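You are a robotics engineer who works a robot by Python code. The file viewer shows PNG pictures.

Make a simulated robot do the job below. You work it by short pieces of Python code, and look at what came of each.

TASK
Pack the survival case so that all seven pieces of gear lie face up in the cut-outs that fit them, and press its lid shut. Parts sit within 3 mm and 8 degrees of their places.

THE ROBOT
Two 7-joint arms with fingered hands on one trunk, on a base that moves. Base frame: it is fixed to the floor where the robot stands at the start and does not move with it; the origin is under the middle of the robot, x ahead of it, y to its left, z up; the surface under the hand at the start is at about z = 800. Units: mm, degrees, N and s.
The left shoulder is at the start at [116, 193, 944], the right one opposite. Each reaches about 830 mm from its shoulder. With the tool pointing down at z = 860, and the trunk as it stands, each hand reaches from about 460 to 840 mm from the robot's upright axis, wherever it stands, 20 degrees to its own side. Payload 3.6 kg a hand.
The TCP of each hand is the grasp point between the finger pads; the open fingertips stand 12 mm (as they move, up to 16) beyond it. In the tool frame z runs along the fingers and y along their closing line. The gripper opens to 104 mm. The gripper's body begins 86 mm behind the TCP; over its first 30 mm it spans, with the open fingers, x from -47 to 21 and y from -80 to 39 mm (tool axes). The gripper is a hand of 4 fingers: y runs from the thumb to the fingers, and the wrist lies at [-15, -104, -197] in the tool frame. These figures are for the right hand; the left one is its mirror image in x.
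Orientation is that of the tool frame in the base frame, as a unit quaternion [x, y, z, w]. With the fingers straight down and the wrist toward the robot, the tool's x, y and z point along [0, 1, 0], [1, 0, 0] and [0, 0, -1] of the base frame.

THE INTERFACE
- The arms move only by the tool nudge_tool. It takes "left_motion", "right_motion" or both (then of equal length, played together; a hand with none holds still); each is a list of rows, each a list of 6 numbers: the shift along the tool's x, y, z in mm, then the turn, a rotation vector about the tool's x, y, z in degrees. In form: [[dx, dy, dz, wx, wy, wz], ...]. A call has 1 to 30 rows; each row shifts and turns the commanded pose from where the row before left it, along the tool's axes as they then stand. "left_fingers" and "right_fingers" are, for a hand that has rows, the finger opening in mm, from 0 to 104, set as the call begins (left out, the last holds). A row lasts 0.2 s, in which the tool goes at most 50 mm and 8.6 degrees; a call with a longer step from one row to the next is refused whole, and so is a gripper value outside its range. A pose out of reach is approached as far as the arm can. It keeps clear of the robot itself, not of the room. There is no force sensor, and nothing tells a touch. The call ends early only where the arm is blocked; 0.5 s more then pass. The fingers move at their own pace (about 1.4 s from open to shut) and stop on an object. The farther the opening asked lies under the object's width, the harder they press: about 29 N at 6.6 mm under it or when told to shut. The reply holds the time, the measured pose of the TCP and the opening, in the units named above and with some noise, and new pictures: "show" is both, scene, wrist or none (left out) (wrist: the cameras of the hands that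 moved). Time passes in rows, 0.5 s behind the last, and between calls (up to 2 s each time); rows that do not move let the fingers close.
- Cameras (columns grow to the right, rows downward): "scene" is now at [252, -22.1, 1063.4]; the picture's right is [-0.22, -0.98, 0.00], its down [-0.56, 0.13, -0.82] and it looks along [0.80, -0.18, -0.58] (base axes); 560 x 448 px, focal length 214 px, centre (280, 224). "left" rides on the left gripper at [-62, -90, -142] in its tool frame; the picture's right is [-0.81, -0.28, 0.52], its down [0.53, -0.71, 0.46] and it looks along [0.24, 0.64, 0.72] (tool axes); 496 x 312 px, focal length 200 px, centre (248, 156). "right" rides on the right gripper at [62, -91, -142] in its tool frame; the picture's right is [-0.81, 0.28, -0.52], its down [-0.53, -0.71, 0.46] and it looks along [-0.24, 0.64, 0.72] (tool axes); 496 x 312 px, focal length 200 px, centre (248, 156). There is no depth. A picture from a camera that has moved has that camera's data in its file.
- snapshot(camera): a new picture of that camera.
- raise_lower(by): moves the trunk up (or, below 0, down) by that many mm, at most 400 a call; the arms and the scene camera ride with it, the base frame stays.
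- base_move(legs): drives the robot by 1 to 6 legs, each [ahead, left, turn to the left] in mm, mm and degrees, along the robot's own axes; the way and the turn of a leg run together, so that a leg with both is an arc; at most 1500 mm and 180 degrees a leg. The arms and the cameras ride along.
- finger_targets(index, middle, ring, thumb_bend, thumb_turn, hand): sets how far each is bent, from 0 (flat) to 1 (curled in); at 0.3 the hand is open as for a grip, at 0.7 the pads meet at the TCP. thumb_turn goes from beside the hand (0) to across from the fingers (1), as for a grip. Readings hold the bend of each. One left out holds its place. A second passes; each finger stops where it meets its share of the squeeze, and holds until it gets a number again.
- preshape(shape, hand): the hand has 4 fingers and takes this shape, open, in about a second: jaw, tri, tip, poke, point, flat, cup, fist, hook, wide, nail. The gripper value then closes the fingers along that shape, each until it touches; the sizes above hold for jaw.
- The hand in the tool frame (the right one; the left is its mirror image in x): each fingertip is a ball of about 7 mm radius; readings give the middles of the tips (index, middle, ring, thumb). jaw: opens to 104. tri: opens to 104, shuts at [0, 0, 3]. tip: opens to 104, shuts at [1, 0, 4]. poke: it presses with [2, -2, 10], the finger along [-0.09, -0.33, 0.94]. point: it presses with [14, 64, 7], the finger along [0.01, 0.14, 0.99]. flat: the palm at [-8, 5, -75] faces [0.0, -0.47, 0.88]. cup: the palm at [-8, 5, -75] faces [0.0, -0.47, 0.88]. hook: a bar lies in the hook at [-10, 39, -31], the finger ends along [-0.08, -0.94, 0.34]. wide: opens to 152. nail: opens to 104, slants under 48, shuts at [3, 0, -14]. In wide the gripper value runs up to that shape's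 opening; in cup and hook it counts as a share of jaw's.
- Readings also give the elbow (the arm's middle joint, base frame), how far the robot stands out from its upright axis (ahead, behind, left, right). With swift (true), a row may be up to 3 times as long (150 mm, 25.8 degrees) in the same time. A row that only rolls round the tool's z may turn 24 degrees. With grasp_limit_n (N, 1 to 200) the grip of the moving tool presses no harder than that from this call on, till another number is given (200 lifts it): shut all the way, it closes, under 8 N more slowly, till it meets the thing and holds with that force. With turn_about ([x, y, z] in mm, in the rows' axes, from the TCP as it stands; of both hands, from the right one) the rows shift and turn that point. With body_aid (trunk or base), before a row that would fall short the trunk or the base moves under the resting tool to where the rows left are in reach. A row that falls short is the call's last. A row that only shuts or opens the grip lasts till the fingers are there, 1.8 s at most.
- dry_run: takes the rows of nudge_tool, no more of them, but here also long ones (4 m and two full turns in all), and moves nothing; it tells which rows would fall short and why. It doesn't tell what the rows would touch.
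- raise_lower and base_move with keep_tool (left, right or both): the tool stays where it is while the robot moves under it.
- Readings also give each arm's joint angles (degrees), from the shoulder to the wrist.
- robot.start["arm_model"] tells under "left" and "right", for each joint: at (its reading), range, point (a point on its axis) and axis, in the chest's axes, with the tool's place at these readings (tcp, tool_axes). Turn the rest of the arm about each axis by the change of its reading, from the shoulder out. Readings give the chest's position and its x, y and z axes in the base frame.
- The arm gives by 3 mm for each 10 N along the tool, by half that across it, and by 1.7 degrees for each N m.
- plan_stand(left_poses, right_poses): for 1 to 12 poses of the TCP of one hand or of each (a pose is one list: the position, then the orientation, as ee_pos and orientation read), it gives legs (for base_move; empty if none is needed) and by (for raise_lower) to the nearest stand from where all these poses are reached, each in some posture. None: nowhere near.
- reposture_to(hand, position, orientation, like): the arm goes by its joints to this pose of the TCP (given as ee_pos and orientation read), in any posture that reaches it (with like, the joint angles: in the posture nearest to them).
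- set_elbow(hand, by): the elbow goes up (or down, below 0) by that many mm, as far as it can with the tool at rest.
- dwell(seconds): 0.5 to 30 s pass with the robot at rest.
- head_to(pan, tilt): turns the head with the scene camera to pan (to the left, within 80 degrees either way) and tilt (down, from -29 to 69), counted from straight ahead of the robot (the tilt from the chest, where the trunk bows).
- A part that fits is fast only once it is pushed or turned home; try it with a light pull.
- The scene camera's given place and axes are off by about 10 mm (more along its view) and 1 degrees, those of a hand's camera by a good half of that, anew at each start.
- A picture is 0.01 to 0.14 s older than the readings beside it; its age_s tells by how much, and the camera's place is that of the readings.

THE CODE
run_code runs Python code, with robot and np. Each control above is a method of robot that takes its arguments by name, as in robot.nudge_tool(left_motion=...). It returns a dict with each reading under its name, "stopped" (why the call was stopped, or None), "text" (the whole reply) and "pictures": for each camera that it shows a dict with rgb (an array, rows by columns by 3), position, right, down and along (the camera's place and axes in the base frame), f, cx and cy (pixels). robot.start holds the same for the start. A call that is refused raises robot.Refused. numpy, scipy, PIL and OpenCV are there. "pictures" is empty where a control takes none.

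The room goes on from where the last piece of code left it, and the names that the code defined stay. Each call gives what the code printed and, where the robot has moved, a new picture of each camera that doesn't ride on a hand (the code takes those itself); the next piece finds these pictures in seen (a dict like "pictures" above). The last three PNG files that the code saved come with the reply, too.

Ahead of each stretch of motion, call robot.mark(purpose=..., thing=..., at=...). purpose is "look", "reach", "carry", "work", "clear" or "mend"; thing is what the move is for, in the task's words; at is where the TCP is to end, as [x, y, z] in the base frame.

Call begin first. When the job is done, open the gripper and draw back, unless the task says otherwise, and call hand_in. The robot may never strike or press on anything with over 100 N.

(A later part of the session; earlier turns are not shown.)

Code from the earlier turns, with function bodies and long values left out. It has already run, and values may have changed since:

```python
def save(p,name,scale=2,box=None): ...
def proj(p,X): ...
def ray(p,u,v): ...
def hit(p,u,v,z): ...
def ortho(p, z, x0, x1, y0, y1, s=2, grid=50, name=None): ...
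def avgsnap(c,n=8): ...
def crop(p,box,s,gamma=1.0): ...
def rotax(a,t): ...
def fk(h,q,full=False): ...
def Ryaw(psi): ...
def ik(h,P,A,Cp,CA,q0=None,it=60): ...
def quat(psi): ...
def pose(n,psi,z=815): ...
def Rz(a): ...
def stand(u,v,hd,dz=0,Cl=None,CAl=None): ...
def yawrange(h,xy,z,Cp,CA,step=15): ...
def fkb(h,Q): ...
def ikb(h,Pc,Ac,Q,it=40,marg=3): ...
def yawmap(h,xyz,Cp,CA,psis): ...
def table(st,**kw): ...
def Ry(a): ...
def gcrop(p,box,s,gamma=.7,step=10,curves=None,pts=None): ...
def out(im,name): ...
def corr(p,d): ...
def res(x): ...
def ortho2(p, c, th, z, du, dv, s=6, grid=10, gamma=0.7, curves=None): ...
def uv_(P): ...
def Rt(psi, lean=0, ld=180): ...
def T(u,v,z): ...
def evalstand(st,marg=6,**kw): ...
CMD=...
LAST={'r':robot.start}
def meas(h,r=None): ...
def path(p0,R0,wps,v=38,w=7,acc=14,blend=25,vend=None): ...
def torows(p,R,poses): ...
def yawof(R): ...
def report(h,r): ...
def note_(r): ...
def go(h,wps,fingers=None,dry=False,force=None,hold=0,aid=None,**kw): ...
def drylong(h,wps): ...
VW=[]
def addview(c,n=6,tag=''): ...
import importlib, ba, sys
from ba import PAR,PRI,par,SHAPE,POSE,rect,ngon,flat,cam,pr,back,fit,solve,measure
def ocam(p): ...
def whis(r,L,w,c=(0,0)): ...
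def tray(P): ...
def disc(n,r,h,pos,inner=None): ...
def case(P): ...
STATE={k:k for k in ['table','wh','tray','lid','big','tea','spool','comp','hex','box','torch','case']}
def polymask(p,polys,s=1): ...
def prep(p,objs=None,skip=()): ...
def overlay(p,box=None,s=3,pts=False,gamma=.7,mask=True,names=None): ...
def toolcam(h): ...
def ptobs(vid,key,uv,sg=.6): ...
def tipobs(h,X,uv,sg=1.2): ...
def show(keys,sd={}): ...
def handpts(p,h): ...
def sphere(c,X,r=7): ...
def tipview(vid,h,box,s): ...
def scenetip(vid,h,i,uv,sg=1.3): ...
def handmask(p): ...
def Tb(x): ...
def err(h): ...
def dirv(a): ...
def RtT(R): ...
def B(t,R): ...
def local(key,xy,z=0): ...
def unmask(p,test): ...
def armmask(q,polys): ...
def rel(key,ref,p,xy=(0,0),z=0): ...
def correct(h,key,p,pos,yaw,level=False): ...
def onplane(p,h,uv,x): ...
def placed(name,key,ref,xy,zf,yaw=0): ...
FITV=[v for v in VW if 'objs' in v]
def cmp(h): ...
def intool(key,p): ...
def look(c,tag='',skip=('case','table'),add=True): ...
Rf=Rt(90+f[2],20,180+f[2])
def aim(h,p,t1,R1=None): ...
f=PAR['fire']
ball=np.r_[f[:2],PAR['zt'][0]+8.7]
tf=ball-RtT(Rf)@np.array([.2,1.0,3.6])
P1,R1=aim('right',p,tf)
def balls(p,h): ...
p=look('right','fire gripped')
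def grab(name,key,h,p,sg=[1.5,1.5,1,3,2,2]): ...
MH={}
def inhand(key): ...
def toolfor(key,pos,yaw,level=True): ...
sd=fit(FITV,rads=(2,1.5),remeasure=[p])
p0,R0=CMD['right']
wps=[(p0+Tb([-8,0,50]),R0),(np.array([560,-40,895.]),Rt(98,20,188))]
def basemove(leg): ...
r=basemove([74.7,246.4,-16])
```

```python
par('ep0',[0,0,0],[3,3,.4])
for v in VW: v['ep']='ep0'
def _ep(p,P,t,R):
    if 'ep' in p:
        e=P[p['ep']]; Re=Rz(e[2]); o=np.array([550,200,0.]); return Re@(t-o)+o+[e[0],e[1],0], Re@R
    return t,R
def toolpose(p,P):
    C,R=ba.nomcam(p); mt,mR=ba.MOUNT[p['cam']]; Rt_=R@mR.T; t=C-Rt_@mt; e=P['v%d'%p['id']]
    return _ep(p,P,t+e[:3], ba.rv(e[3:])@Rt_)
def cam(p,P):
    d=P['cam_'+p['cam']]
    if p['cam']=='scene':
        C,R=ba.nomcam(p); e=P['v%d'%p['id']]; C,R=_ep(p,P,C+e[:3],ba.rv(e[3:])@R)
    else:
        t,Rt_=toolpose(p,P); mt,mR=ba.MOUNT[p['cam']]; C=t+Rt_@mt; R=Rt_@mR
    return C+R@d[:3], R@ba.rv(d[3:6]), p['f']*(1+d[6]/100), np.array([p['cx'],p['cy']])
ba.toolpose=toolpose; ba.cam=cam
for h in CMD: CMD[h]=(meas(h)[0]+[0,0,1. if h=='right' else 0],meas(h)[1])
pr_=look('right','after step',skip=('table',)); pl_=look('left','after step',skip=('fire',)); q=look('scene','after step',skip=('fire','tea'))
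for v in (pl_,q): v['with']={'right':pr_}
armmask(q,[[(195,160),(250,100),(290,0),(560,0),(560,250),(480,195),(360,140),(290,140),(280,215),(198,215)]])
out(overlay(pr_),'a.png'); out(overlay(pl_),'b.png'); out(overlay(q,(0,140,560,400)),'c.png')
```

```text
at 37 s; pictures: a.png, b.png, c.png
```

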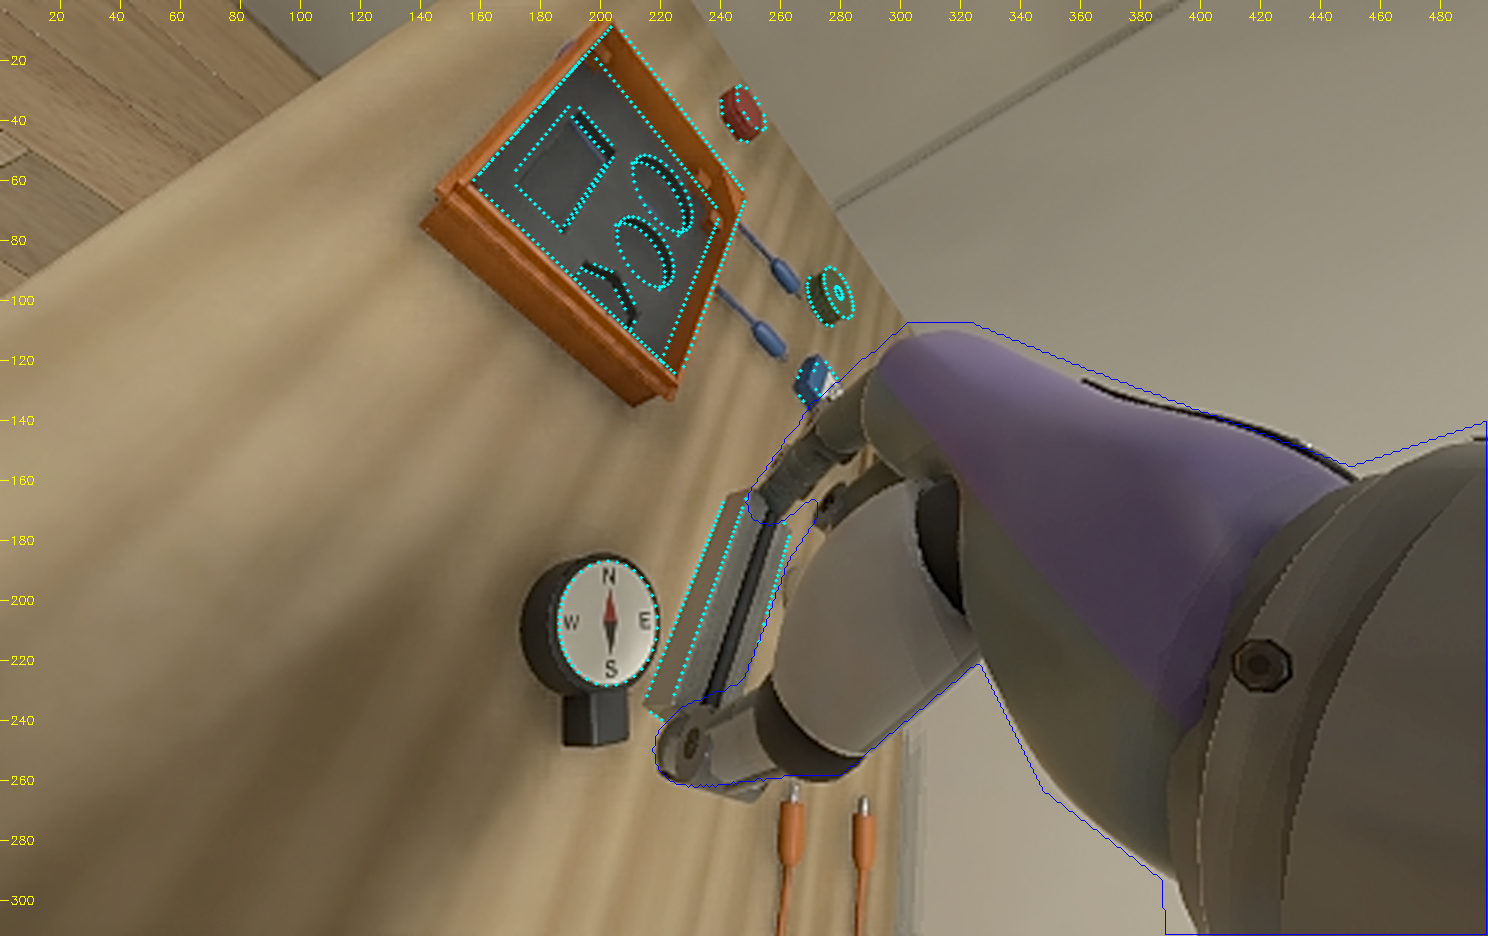

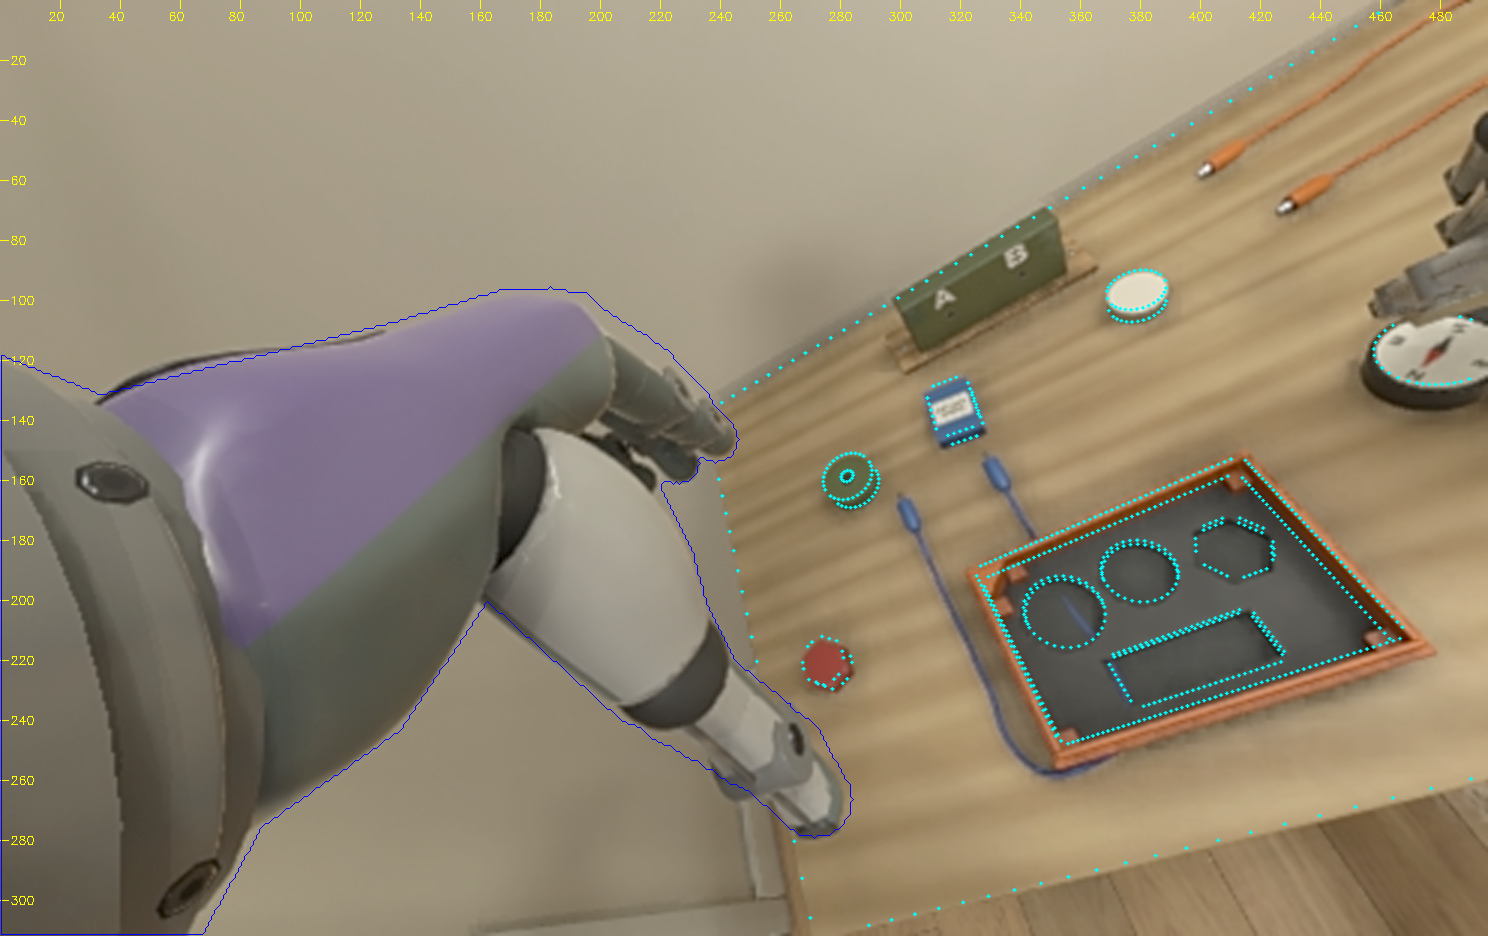

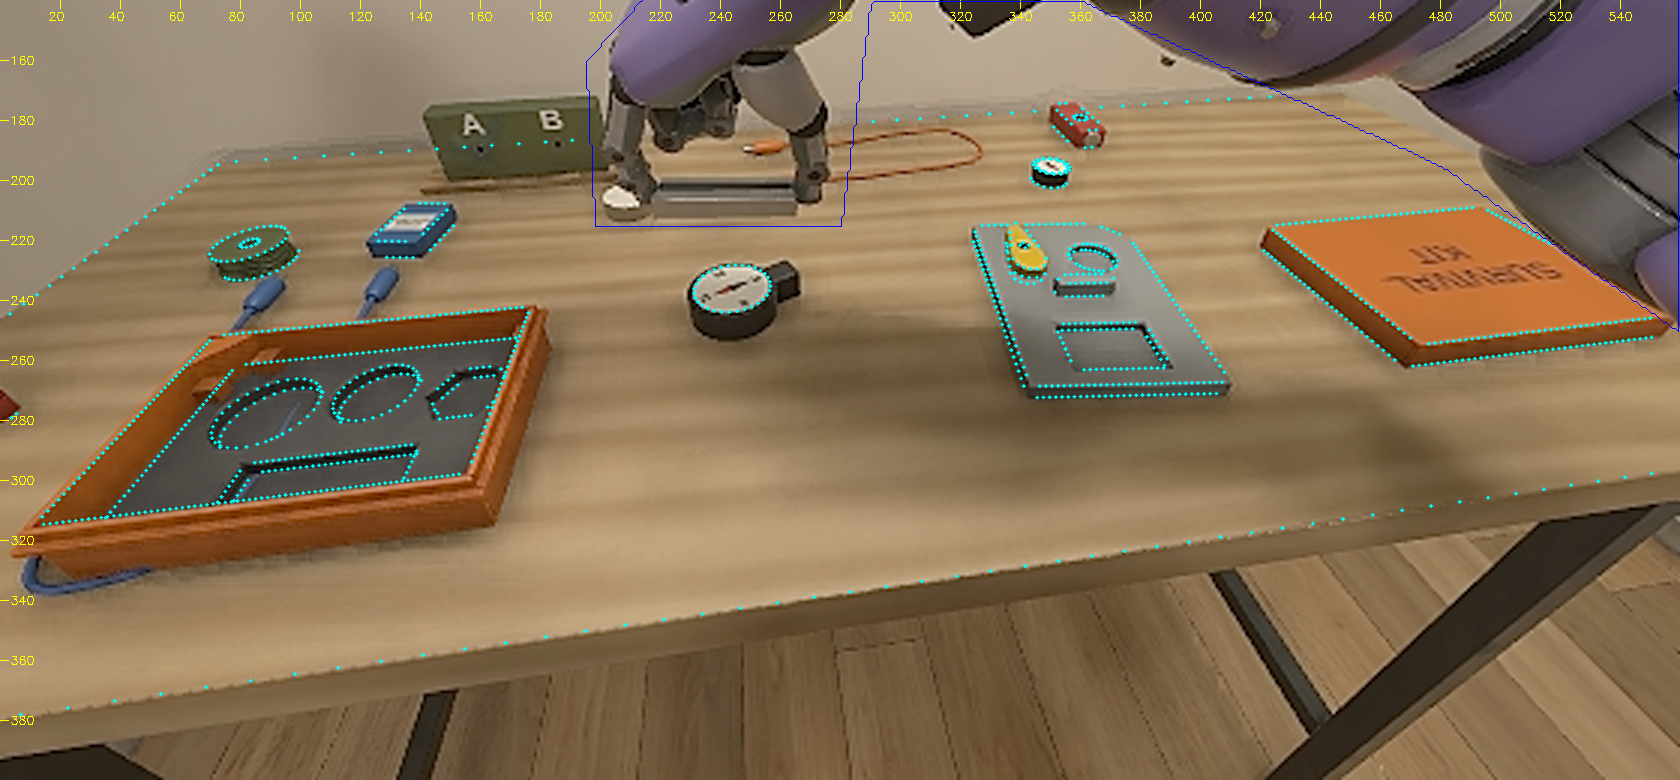

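```python
par('d_cto',[-28.5,-1,13.3,39],1.0); PAR['d_case'][4:]=[11,5.5]
for v in FITV:
    if v['id']>2 and 'table' not in v['skip']: v['skip']=tuple(v['skip'])+('table',)
pl_['mask']|=polymask(pl_,[[(450,30),(496,30),(496,112),(450,108)]])
sd=fit(FITV,rads=(2,1.5,1.5)); show(['ep0','cam_left','cam_right','zt','case','d_case','d_cto','d_csp','d_cte','d_chx','fire_h','d_spool','d_tea','d_hex','hex','spool','tea','box','d_box'],sd)
cs=PAR['case']; t,R=toolfor('fire_h',local('case',PAR['d_cto'][:2],PAR['d_case'][4]+13),cs[2],False); print(t,yawof(ba.RT@R))
wps=[B(t+[5,-10,48],R),B(t+[0,0,2],R)]
go('right',wps,dry=True)
```

```text
ep0       [-1.01  0.02  0.05] +- [0.45 0.45 0.07]
cam_left  [-0.18  0.03  1.39 -0.03 -0.31 -0.39 -0.12] +- [0.63 0.68 0.89 0.14 0.14 0.13 0.16]
cam_right [ 3.62 -6.63 -2.33  0.12 -0.31  0.02 -0.04] +- [0.35 0.34 0.45 0.06 0.06 0.07 0.1 ]
zt        [798.36] +- [0.47]
case      [513.18 460.76  -0.34] +- [0.6  0.55 0.09]
d_case    [54.93 80.    2.6  33.86 12.06  7.01] +- [0.07 0.12 2.   0.15 0.16 0.09]
d_cto     [-28.85  -1.26  12.84  38.44] +- [0.15 0.16 0.15 0.15]
d_csp     [16.97 44.54 22.58] +- [0.14 0.17 0.1 ]
d_cte     [22.99 -4.27 19.57] +- [0.13 0.15 0.09]
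d_chx     [ 16.1  -52.4   20.17] +- [0.16 0.22 0.17]
fire_h    [ 2.66  1.08 12.92  0.26  0.16 -1.77] +- [0.39 0.48 0.72 0.58 0.73 0.43]
d_spool   [21.79 15.6   5.3 ] +- [0.11 0.13 0.17]
d_tea     [18.54 14.01] +- [0.09 0.11]
d_hex     [18.43 15.44] +- [0.18 0.21]
hex       [558.28 664.71  23.67] +- [0.84 0.85 2.23]
spool     [692.83 598.76   0.  ] +- [0.81 0.75 0.  ]
tea       [723.46 348.28  -0.  ] +- [0.62 0.56 0.  ]
box       [707.73 499.47 -10.22] +- [0.74 0.67 0.71]
d_box     [25.67 16.48 13.9 ] +- [0.19 0.18 0.13]
[482.44 458.57 836.46] 89.56622842505993
9 every row is in reach
right fingertips at the last pose, as now bent (base frame): [[631.0, 295.0, 835.0], [602.0, 258.0, 896.0], [614.0, 250.0, 908.0], [599.0, 216.0, 835.0]]
at 37 s; pictures: scene
```

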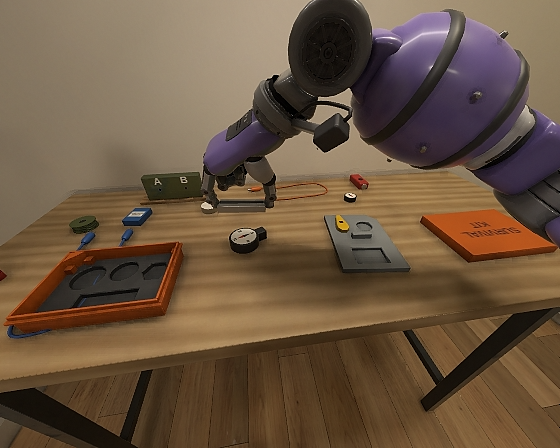

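```python
r=go('right',wps,hold=1,vend=8)
```

```text
right t 39.6 uvz [480.94 460.43 837.2 ] yaw 89.6 err [-1.5   1.87 -1.26] [ 0.32 -0.   -0.01] open 70.6 elbow z 961.3 stopped None
at 40 s; pictures: scene
```

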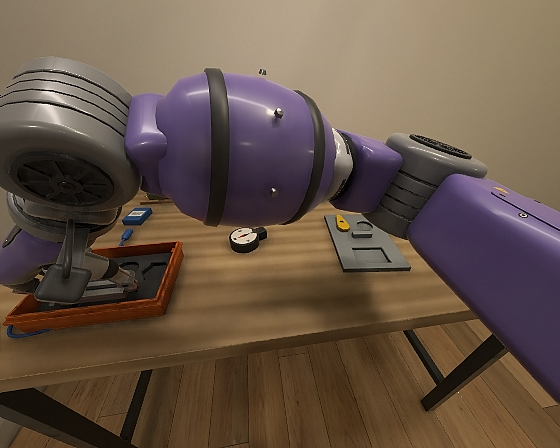

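```python
p=look('right','fire over case',skip=('table',)); pl_=look('left','',skip=('table',),add=False); q=look('scene','',skip=('table',),add=False)
for v in (pl_,q): v['with']={'right':p}
sd=fit(FITV,rads=(2,1.5,1.5),remeasure=[p]); show(['v%d'%p['id'],'case','d_case','d_cto','d_csp','d_cte','d_chx','fire_h'],sd)
rel('fire_h','case',p,PAR['d_cto'][:2],PAR['d_case'][4])
out(overlay(p,(130,60,350,312),5),'a.png'); out(gcrop(p,(130,60,350,312),5,.55),'b.png'); out(np.hstack([overlay(q,(0,190,200,340),4),overlay(pl_,(310,130,496,280),4)]),'c.png')
```

```text
v26       [0.21 0.19 0.5  0.08 0.   0.16] +- [0.53 0.51 0.38 0.1  0.08 0.1 ]
case      [513.21 460.76  -0.35] +- [0.54 0.5  0.08]
d_case    [54.95 80.01  2.6  33.86 12.05  6.96] +- [0.07 0.11 2.   0.15 0.15 0.08]
d_cto     [-28.87  -1.29  12.83  38.46] +- [0.15 0.15 0.15 0.14]
d_csp     [16.95 44.51 22.57] +- [0.14 0.16 0.1 ]
d_cte     [22.97 -4.29 19.56] +- [0.13 0.14 0.09]
d_chx     [ 15.87 -52.01  19.8 ] +- [0.13 0.17 0.11]
fire_h    [ 2.81  0.98 12.64  0.15  0.06 -1.34] +- [0.37 0.46 0.67 0.55 0.69 0.37]
offset in case frame [-1.55 -0.03 13.61] yaw -0.05 tilt [-1.41 -0.37]
at 40 s; pictures: a.png, b.png, c.png
```

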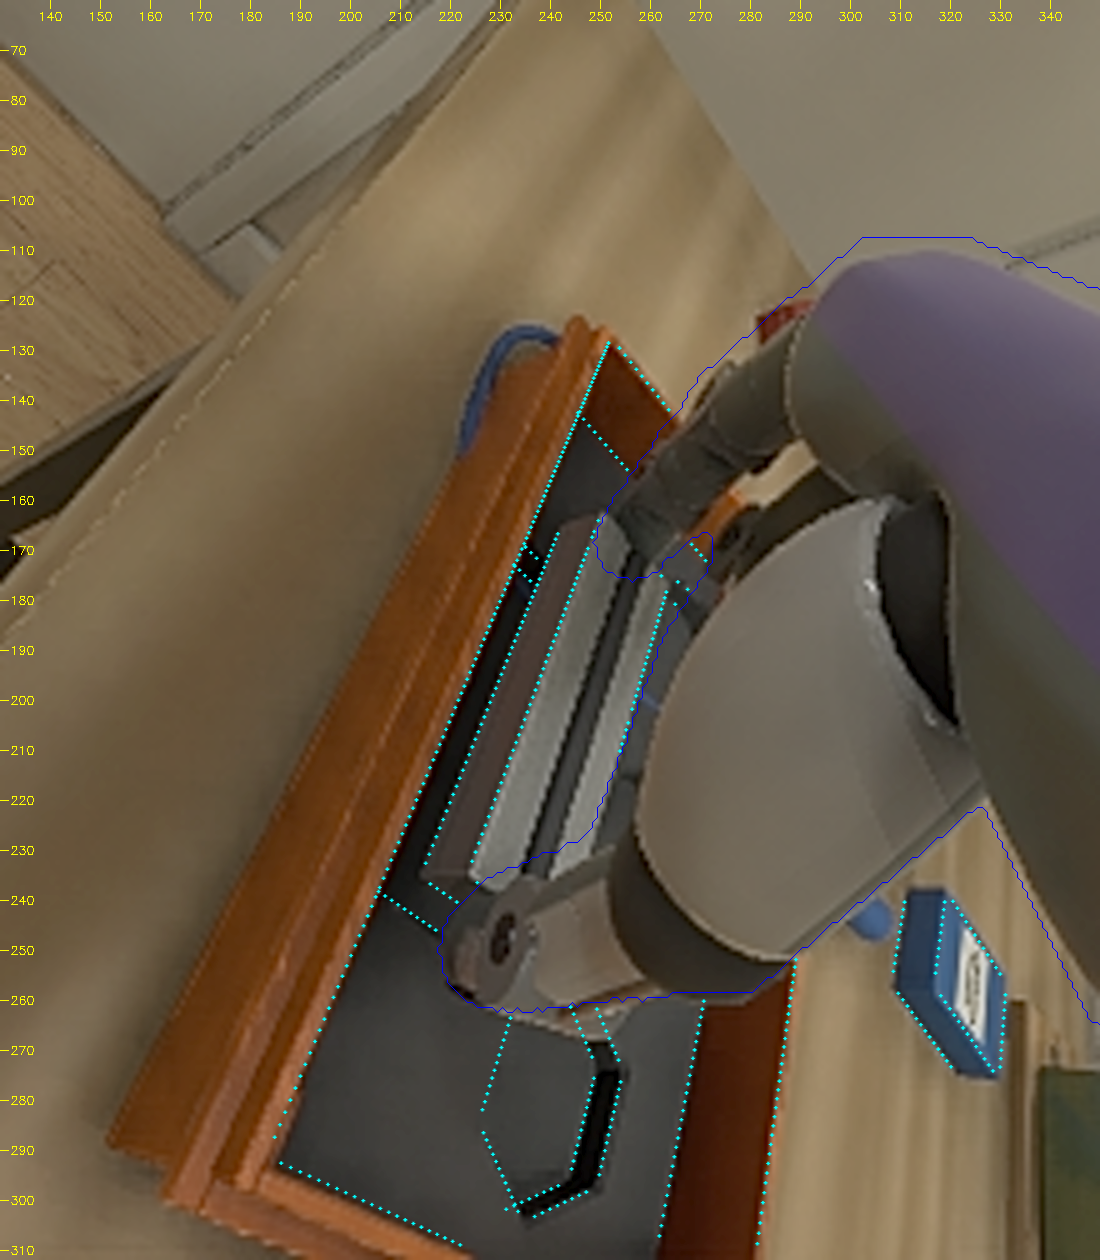

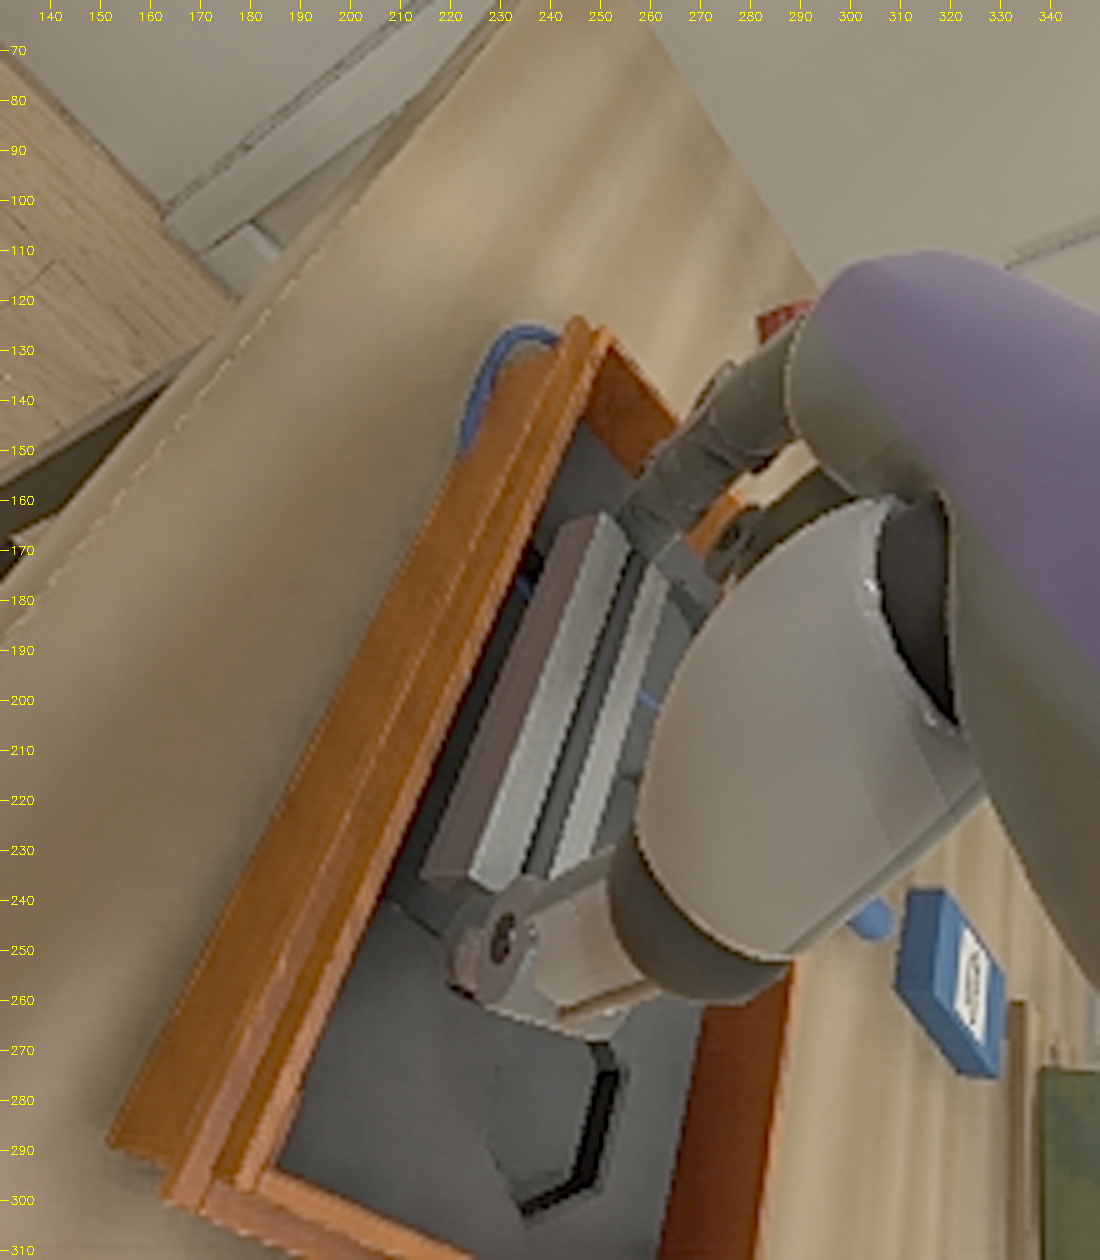

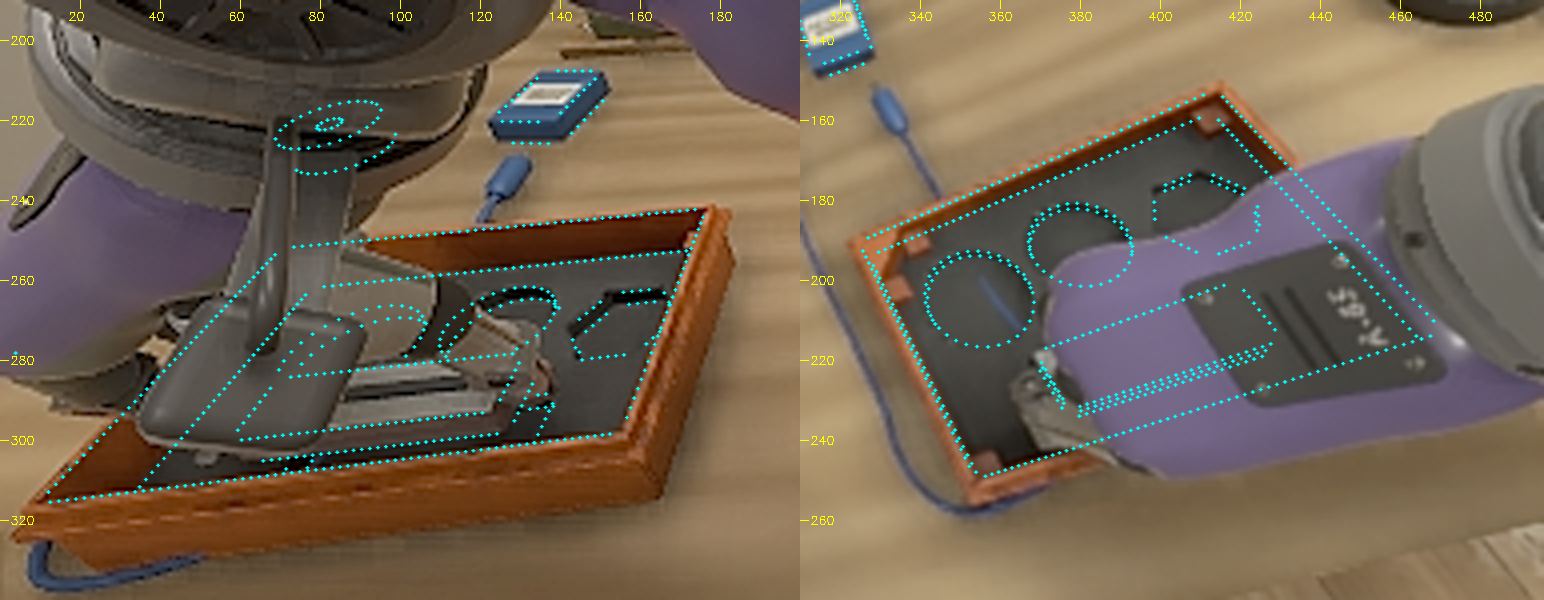

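```python
def casecurves(name='case',key=None,z=None):
    t,R=POSE[key or STATE[name]](PAR,None); cs=[]
    for poly,z0,z1,k in SHAPE[name](PAR):
        if k=='h': cs.append(np.c_[np.vstack([poly,poly[:1]]),np.zeros(len(poly)+1)]@R.T+t)
    return cs
print([(v['id'],v['cam'],v['tag']) for v in VW[19:]])
cs=PAR['case']; zf=PAR['zt'][0]+PAR['d_case'][4]; cc_=local('case',(-29,0))
ims=[ortho2(ocam(VW[i]),cc_,cs[2],zf,22,50,8,gamma=.5,curves=casecurves()) for i in (1,2,23,24,25,26)]
out(np.vstack([np.hstack(ims[i:i+2]) for i in (0,2,4)]),'a.png')
```

```text
[(19, 'right', 'over fire'), (20, 'scene', ''), (21, 'right', 'at fire'), (22, 'right', 'fire gripped'), (23, 'right', 'after step'), (24, 'left', 'after step'), (25, 'scene', 'after step'), (26, 'right', 'fire over case'), (27, 'left', ''), (28, 'scene', '')]
at 40 s; pictures: a.png
```

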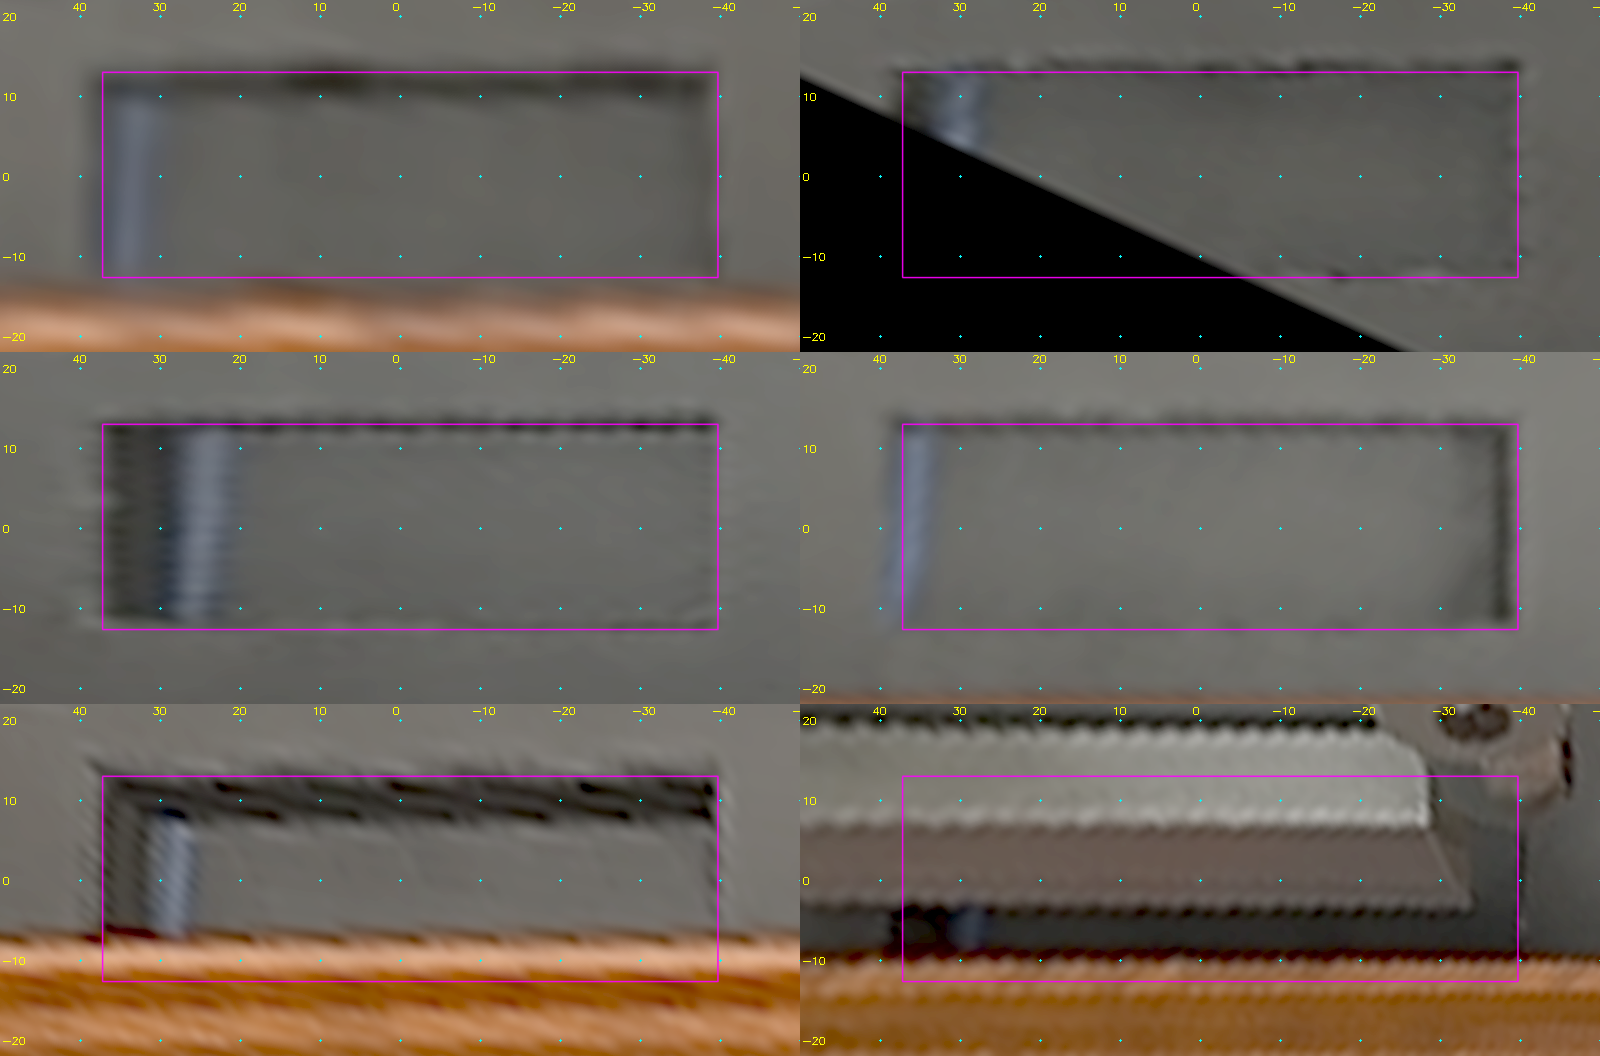

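```python
def correct(h,key,p,pos,yaw):
    t0,R0=ba.toolpose(p,PAR); o,Ro=POSE[key](PAR,p); dy=yaw-np.degrees(np.arctan2(Ro[1,0],Ro[0,0])); dy=(dy+180)%360-180
    R1=Rz(dy)@R0; t1=np.asarray(pos)-R1@PAR[key][:3]
    return aim(h,p,t1,R1)
FC=(-28.5,-.8)
P1,R1=correct('right','fire_h',p,local('case',FC,PAR['d_case'][4]-.3),PAR['case'][2])
r=go('right',[(P1+[0,0,6],R1),(P1,R1)],v=7,acc=4,vend=2,blend=2,hold=2)
p=look('right','fire in',skip=('table',)); sd=fit(FITV,rads=(2,1.5),remeasure=[p]); show(['v%d'%p['id'],'fire_h'],sd)
rel('fire_h','case',p,FC,PAR['d_case'][4]); print(r['right_fingertips'])
out(np.hstack([overlay(p,(180,130,300,300),6),gcrop(p,(180,130,300,300),6,.5)]),'a.png')
```

```text
right t 41.1 uvz [484.72 460.92 825.  ] yaw 89.6 err [0.36 1.85 0.45] [ 0.32 -0.   -0.06] open 70.6 elbow z 951.9 stopped None
v29       [-0.36 -0.89 -0.55  0.02  0.   -0.08] +- [0.47 0.42 0.34 0.09 0.07 0.09]
fire_h    [ 2.9   0.91 12.52  0.14  0.03 -1.12] +- [0.36 0.45 0.66 0.54 0.67 0.35]
offset in case frame [1.02 0.29 0.  ] yaw -0.21 tilt [-1.2  -0.19]
[[-0.3, 42.0, 4.5], [-8.4, -2.4, -58.0], [-25.6, -5.0, -65.0], [0.1, -43.1, 3.5]]
at 41 s; pictures: scene, a.png
```

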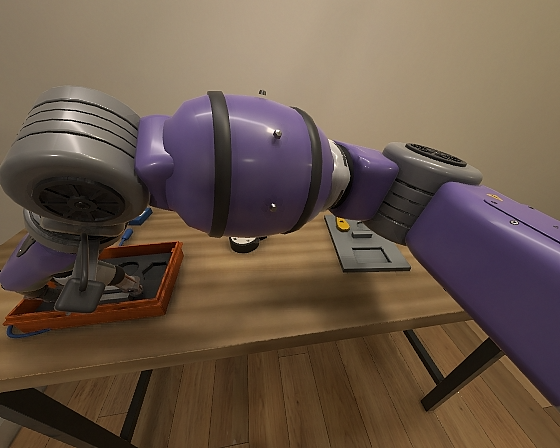

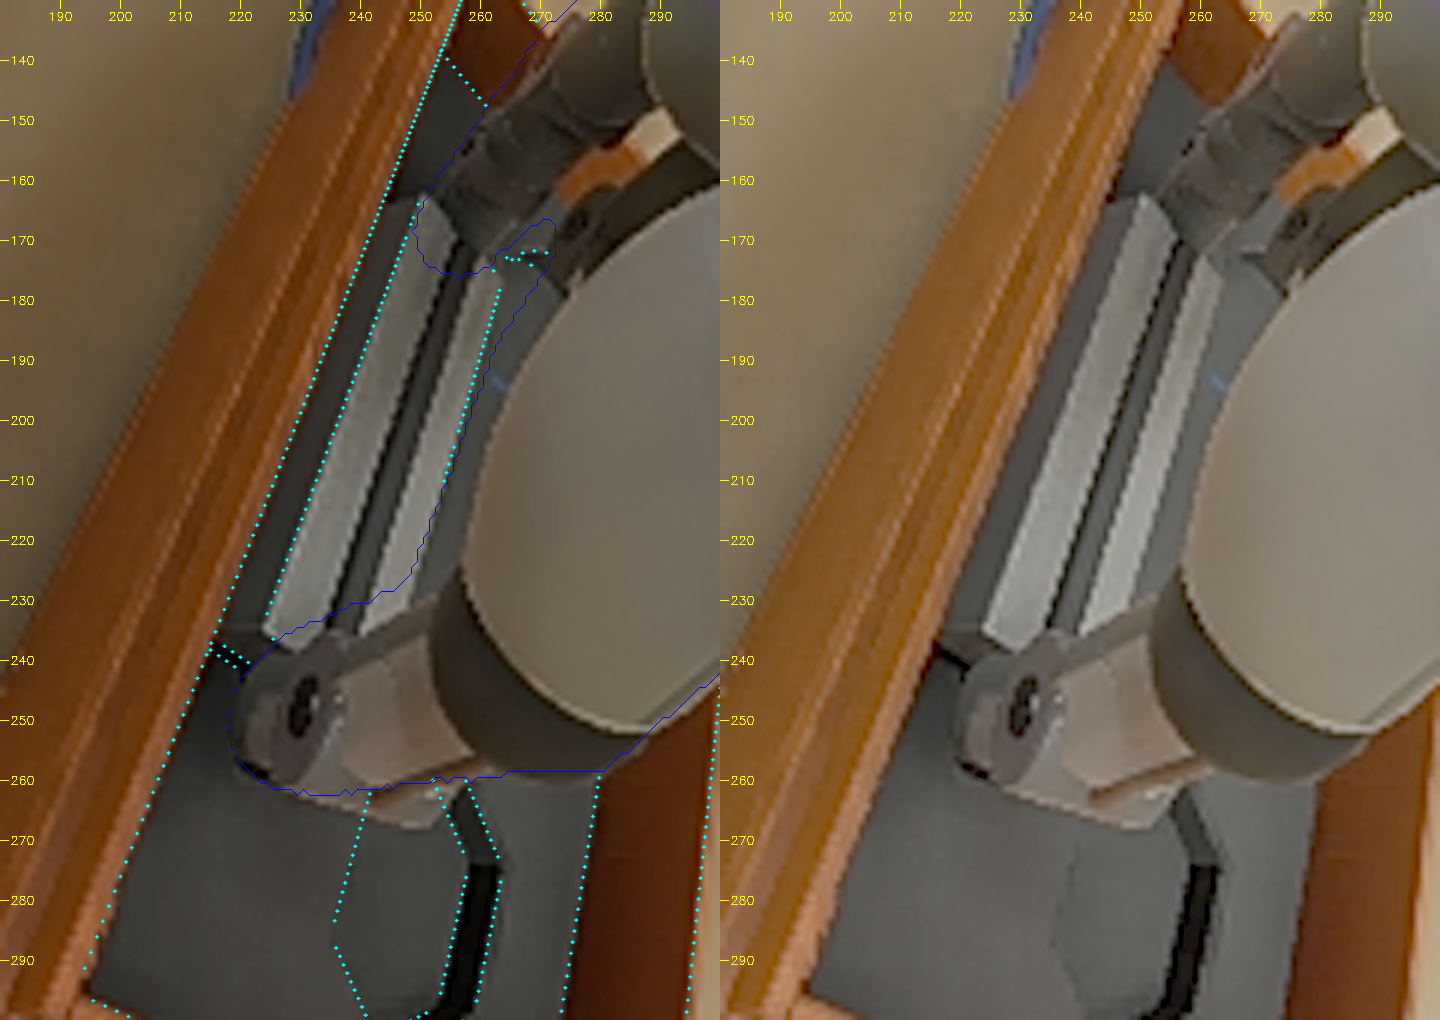

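```python
r=go('right',[(CMD['right'][0]+Tb([-.6,-.1,-.7]),CMD['right'][1])],hold=1)
p=look('right','fire in 2',skip=('table',)); sd=fit(FITV,rads=(2,1.5),remeasure=[p]); rel('fire_h','case',p,FC,PAR['d_case'][4])
o,Ro=POSE['fire_h'](PAR,p); off=Rz(PAR['case'][2]).T@(o-local('case',FC,PAR['d_case'][4]))
if np.abs(off[:2]).max()<.9:
    robot.mark(purpose='clear',thing='fire starter',at=list(CMD['right'][0]+[0,0,70]))
    r=go('right',[],fingers=84,hold=2); print(r['right_fingertips'])
    placed('fire','fire_p','case',lambda P:P['d_cto'],lambda P:P['d_case'][4]-P['d_case'][5])
    p=look('right','fire released',skip=('table',)); sd=fit(FITV,rads=(3,2,1.5),remeasure=[p]); show(['fire_p'],sd)
out(np.hstack([overlay(p,(180,130,300,300),6),gcrop(p,(180,130,300,300),6,.5)]),'a.png')
```

```text
right t 41.6 uvz [483.17 459.36 824.4 ] yaw 89.4 err [-0.58  0.39  0.55] [ 0.34 -0.01 -0.17] open 70.6 elbow z 951.9 stopped None
offset in case frame [0.76 0.23 0.12] yaw -0.25 tilt [-1.05 -0.18]
right t 43.3 uvz [483.04 459.42 824.5 ] yaw 89.6 err [-0.71  0.45  0.65] [ 0.32 -0.   -0.06] open 83.1 elbow z 951.9 stopped None
[[0.6, 48.6, 3.7], [-7.8, -4.6, -47.8], [-24.5, -7.6, -55.8], [-0.4, -50.5, 3.5]]
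fire_p    [ 0.9   0.03 -0.12  0.37 -0.06 -0.32] +- [0.96 0.71 0.76 0.97 0.69 1.71]
at 43 s; pictures: scene, a.png
```

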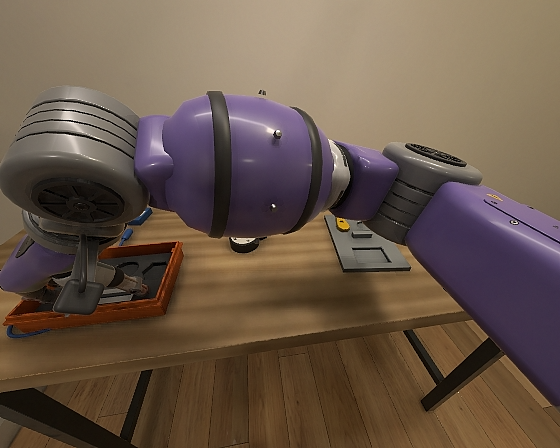

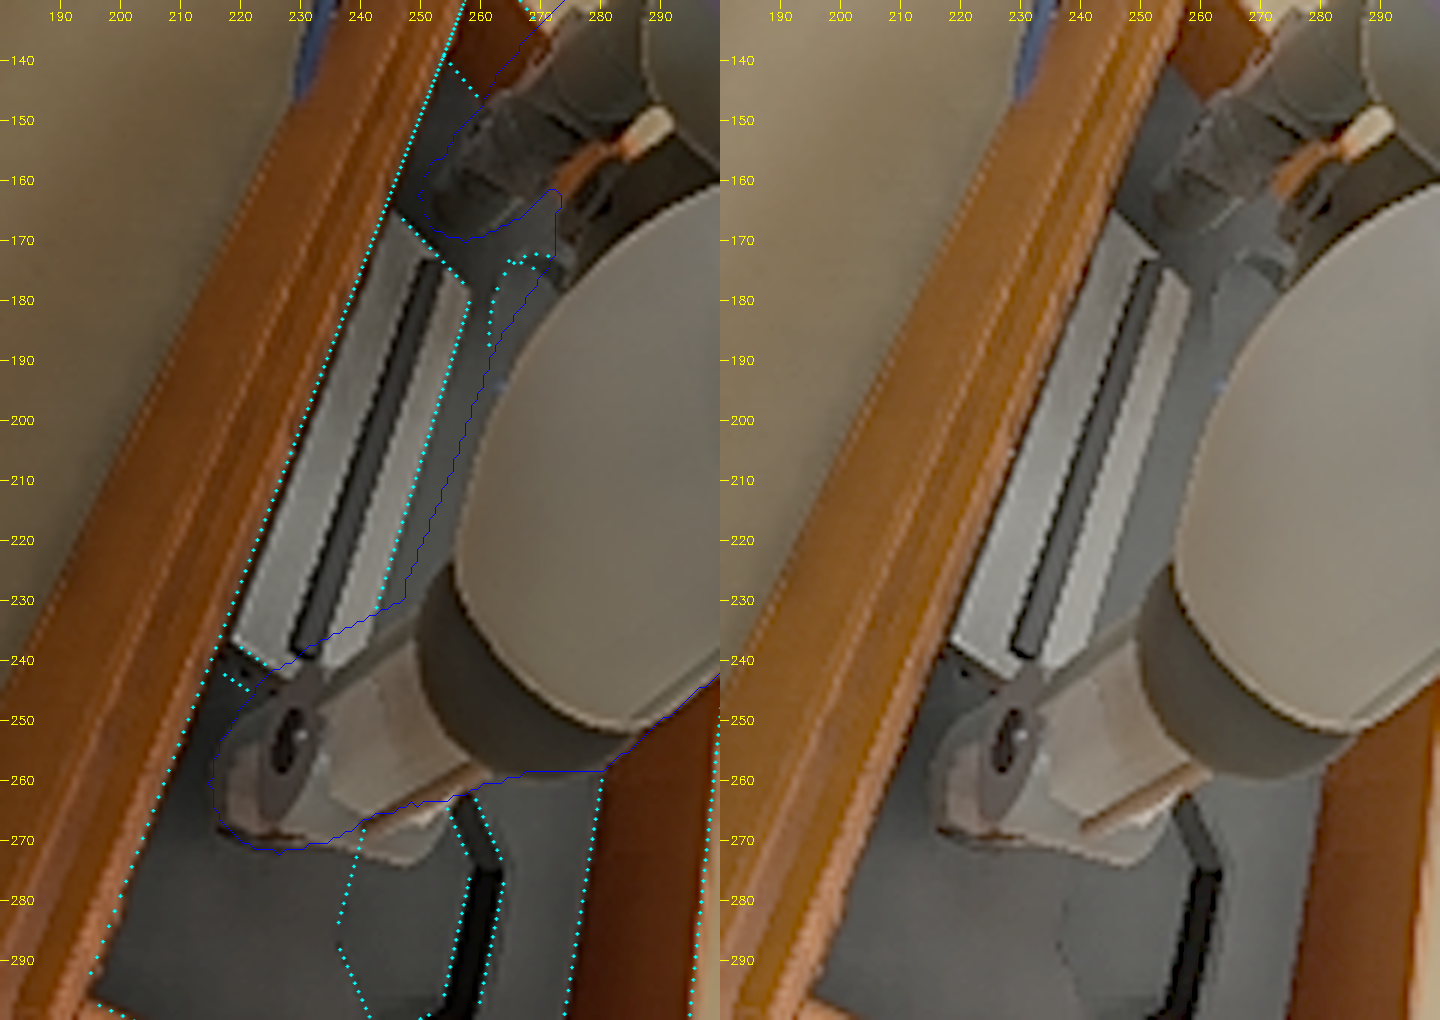

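```python
te=PAR['tea']; Rg=Rt(35); tg=np.r_[te[:2],PAR['zt'][0]+10.5]-RtT(Rg)@np.array([.2,1.0,3.6])
p0,R0=CMD['right']
wps=[(p0+Tb([3,0,55]),R0),(Tb(tg+[-50,20,55]),Rt(45,4)),(Tb(tg+[-2,0,32]),Rg)]
go('right',wps,dry=True,blend=25)
drylong('right',wps+[(Tb(tg),Rg),(Tb(tg+[0,0,50]),Rg),(T(536,456,870),Rt(72)),(T(536,456,825),Rt(72))])
```

```text
13 every row is in reach
right fingertips at the last pose, as now bent (base frame): [[845.0, 79.0, 840.0], [795.0, 58.0, 892.0], [796.0, 41.0, 900.0], [749.0, 55.0, 841.0]]
every row is in reach
right fingertips at the last pose, as now bent (base frame): [[694.0, 273.0, 821.0], [667.0, 226.0, 873.0], [679.0, 213.0, 881.0], [632.0, 196.0, 822.0]]
at 43 s; pictures: scene
```

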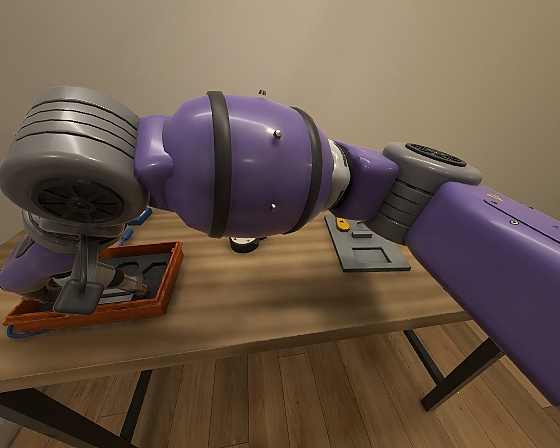

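```python
robot.mark(purpose='reach',thing='tea light',at=list(Tb(tg)))
wps=[(p0+Tb([3,0,55]),R0),(Tb(tg+[-60,15,58]),Rt(45,4)),(Tb(tg+[-16,-4,36]),Rg)]
r=go('right',wps,blend=25,hold=1,vend=10)
```

```text
right t 46.4 uvz [705.87 346.05 847.  ] yaw 35.0 err [-0.84  2.62 -1.35] [ 0.41 -0.03 -0.03] open 83.1 elbow z 964.0 stopped None
at 46 s; pictures: scene
```

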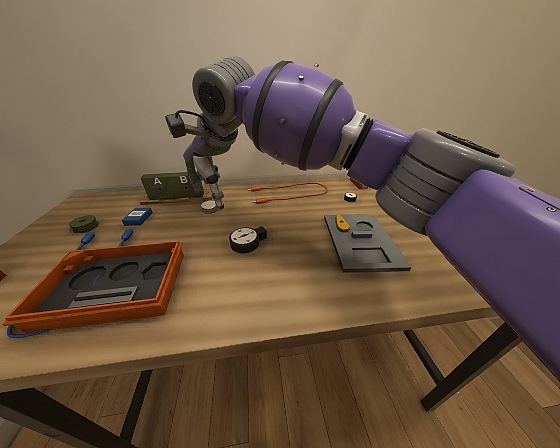

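```python
p=look('right','over tea',skip=('table',)); pl_=look('left','',skip=('table','tea','big'),add=True); q=look('scene','',skip=('table',),add=False)
sd=fit(FITV,rads=(2,1.5,1.5),remeasure=[p,pl_]); show(['v%d'%p['id'],'tea','d_tea','box','d_box','fire_p','d_cto'],sd); intool('tea',p)
out(overlay(p),'a.png'); out(np.hstack([gcrop(q,(0,190,200,340),4),gcrop(pl_,(310,130,496,280),4)]),'c.png')
```

```text
v32       [-1.9   0.59 -0.08 -0.18  0.08  0.08] +- [0.39 0.38 0.32 0.07 0.15 0.07]
tea       [723.78 348.35  -0.  ] +- [0.5  0.42 0.  ]
d_tea     [18.63 13.91] +- [0.07 0.11]
box       [708.21 499.03  -9.78] +- [0.55 0.48 0.33]
d_box     [25.89 16.49 13.78] +- [0.11 0.1  0.09]
fire_p    [ 1.81  0.57  0.09 -0.54  0.24 -1.67] +- [0.29 0.26 0.34 0.3  0.39 1.18]
d_cto     [-28.83  -1.24  12.75  38.42] +- [0.15 0.13 0.15 0.13]
tea in tool frame [-7.33 17.84 47.97] tool [705.18 344.09 846.17]
at 46 s; pictures: a.png, c.png
```

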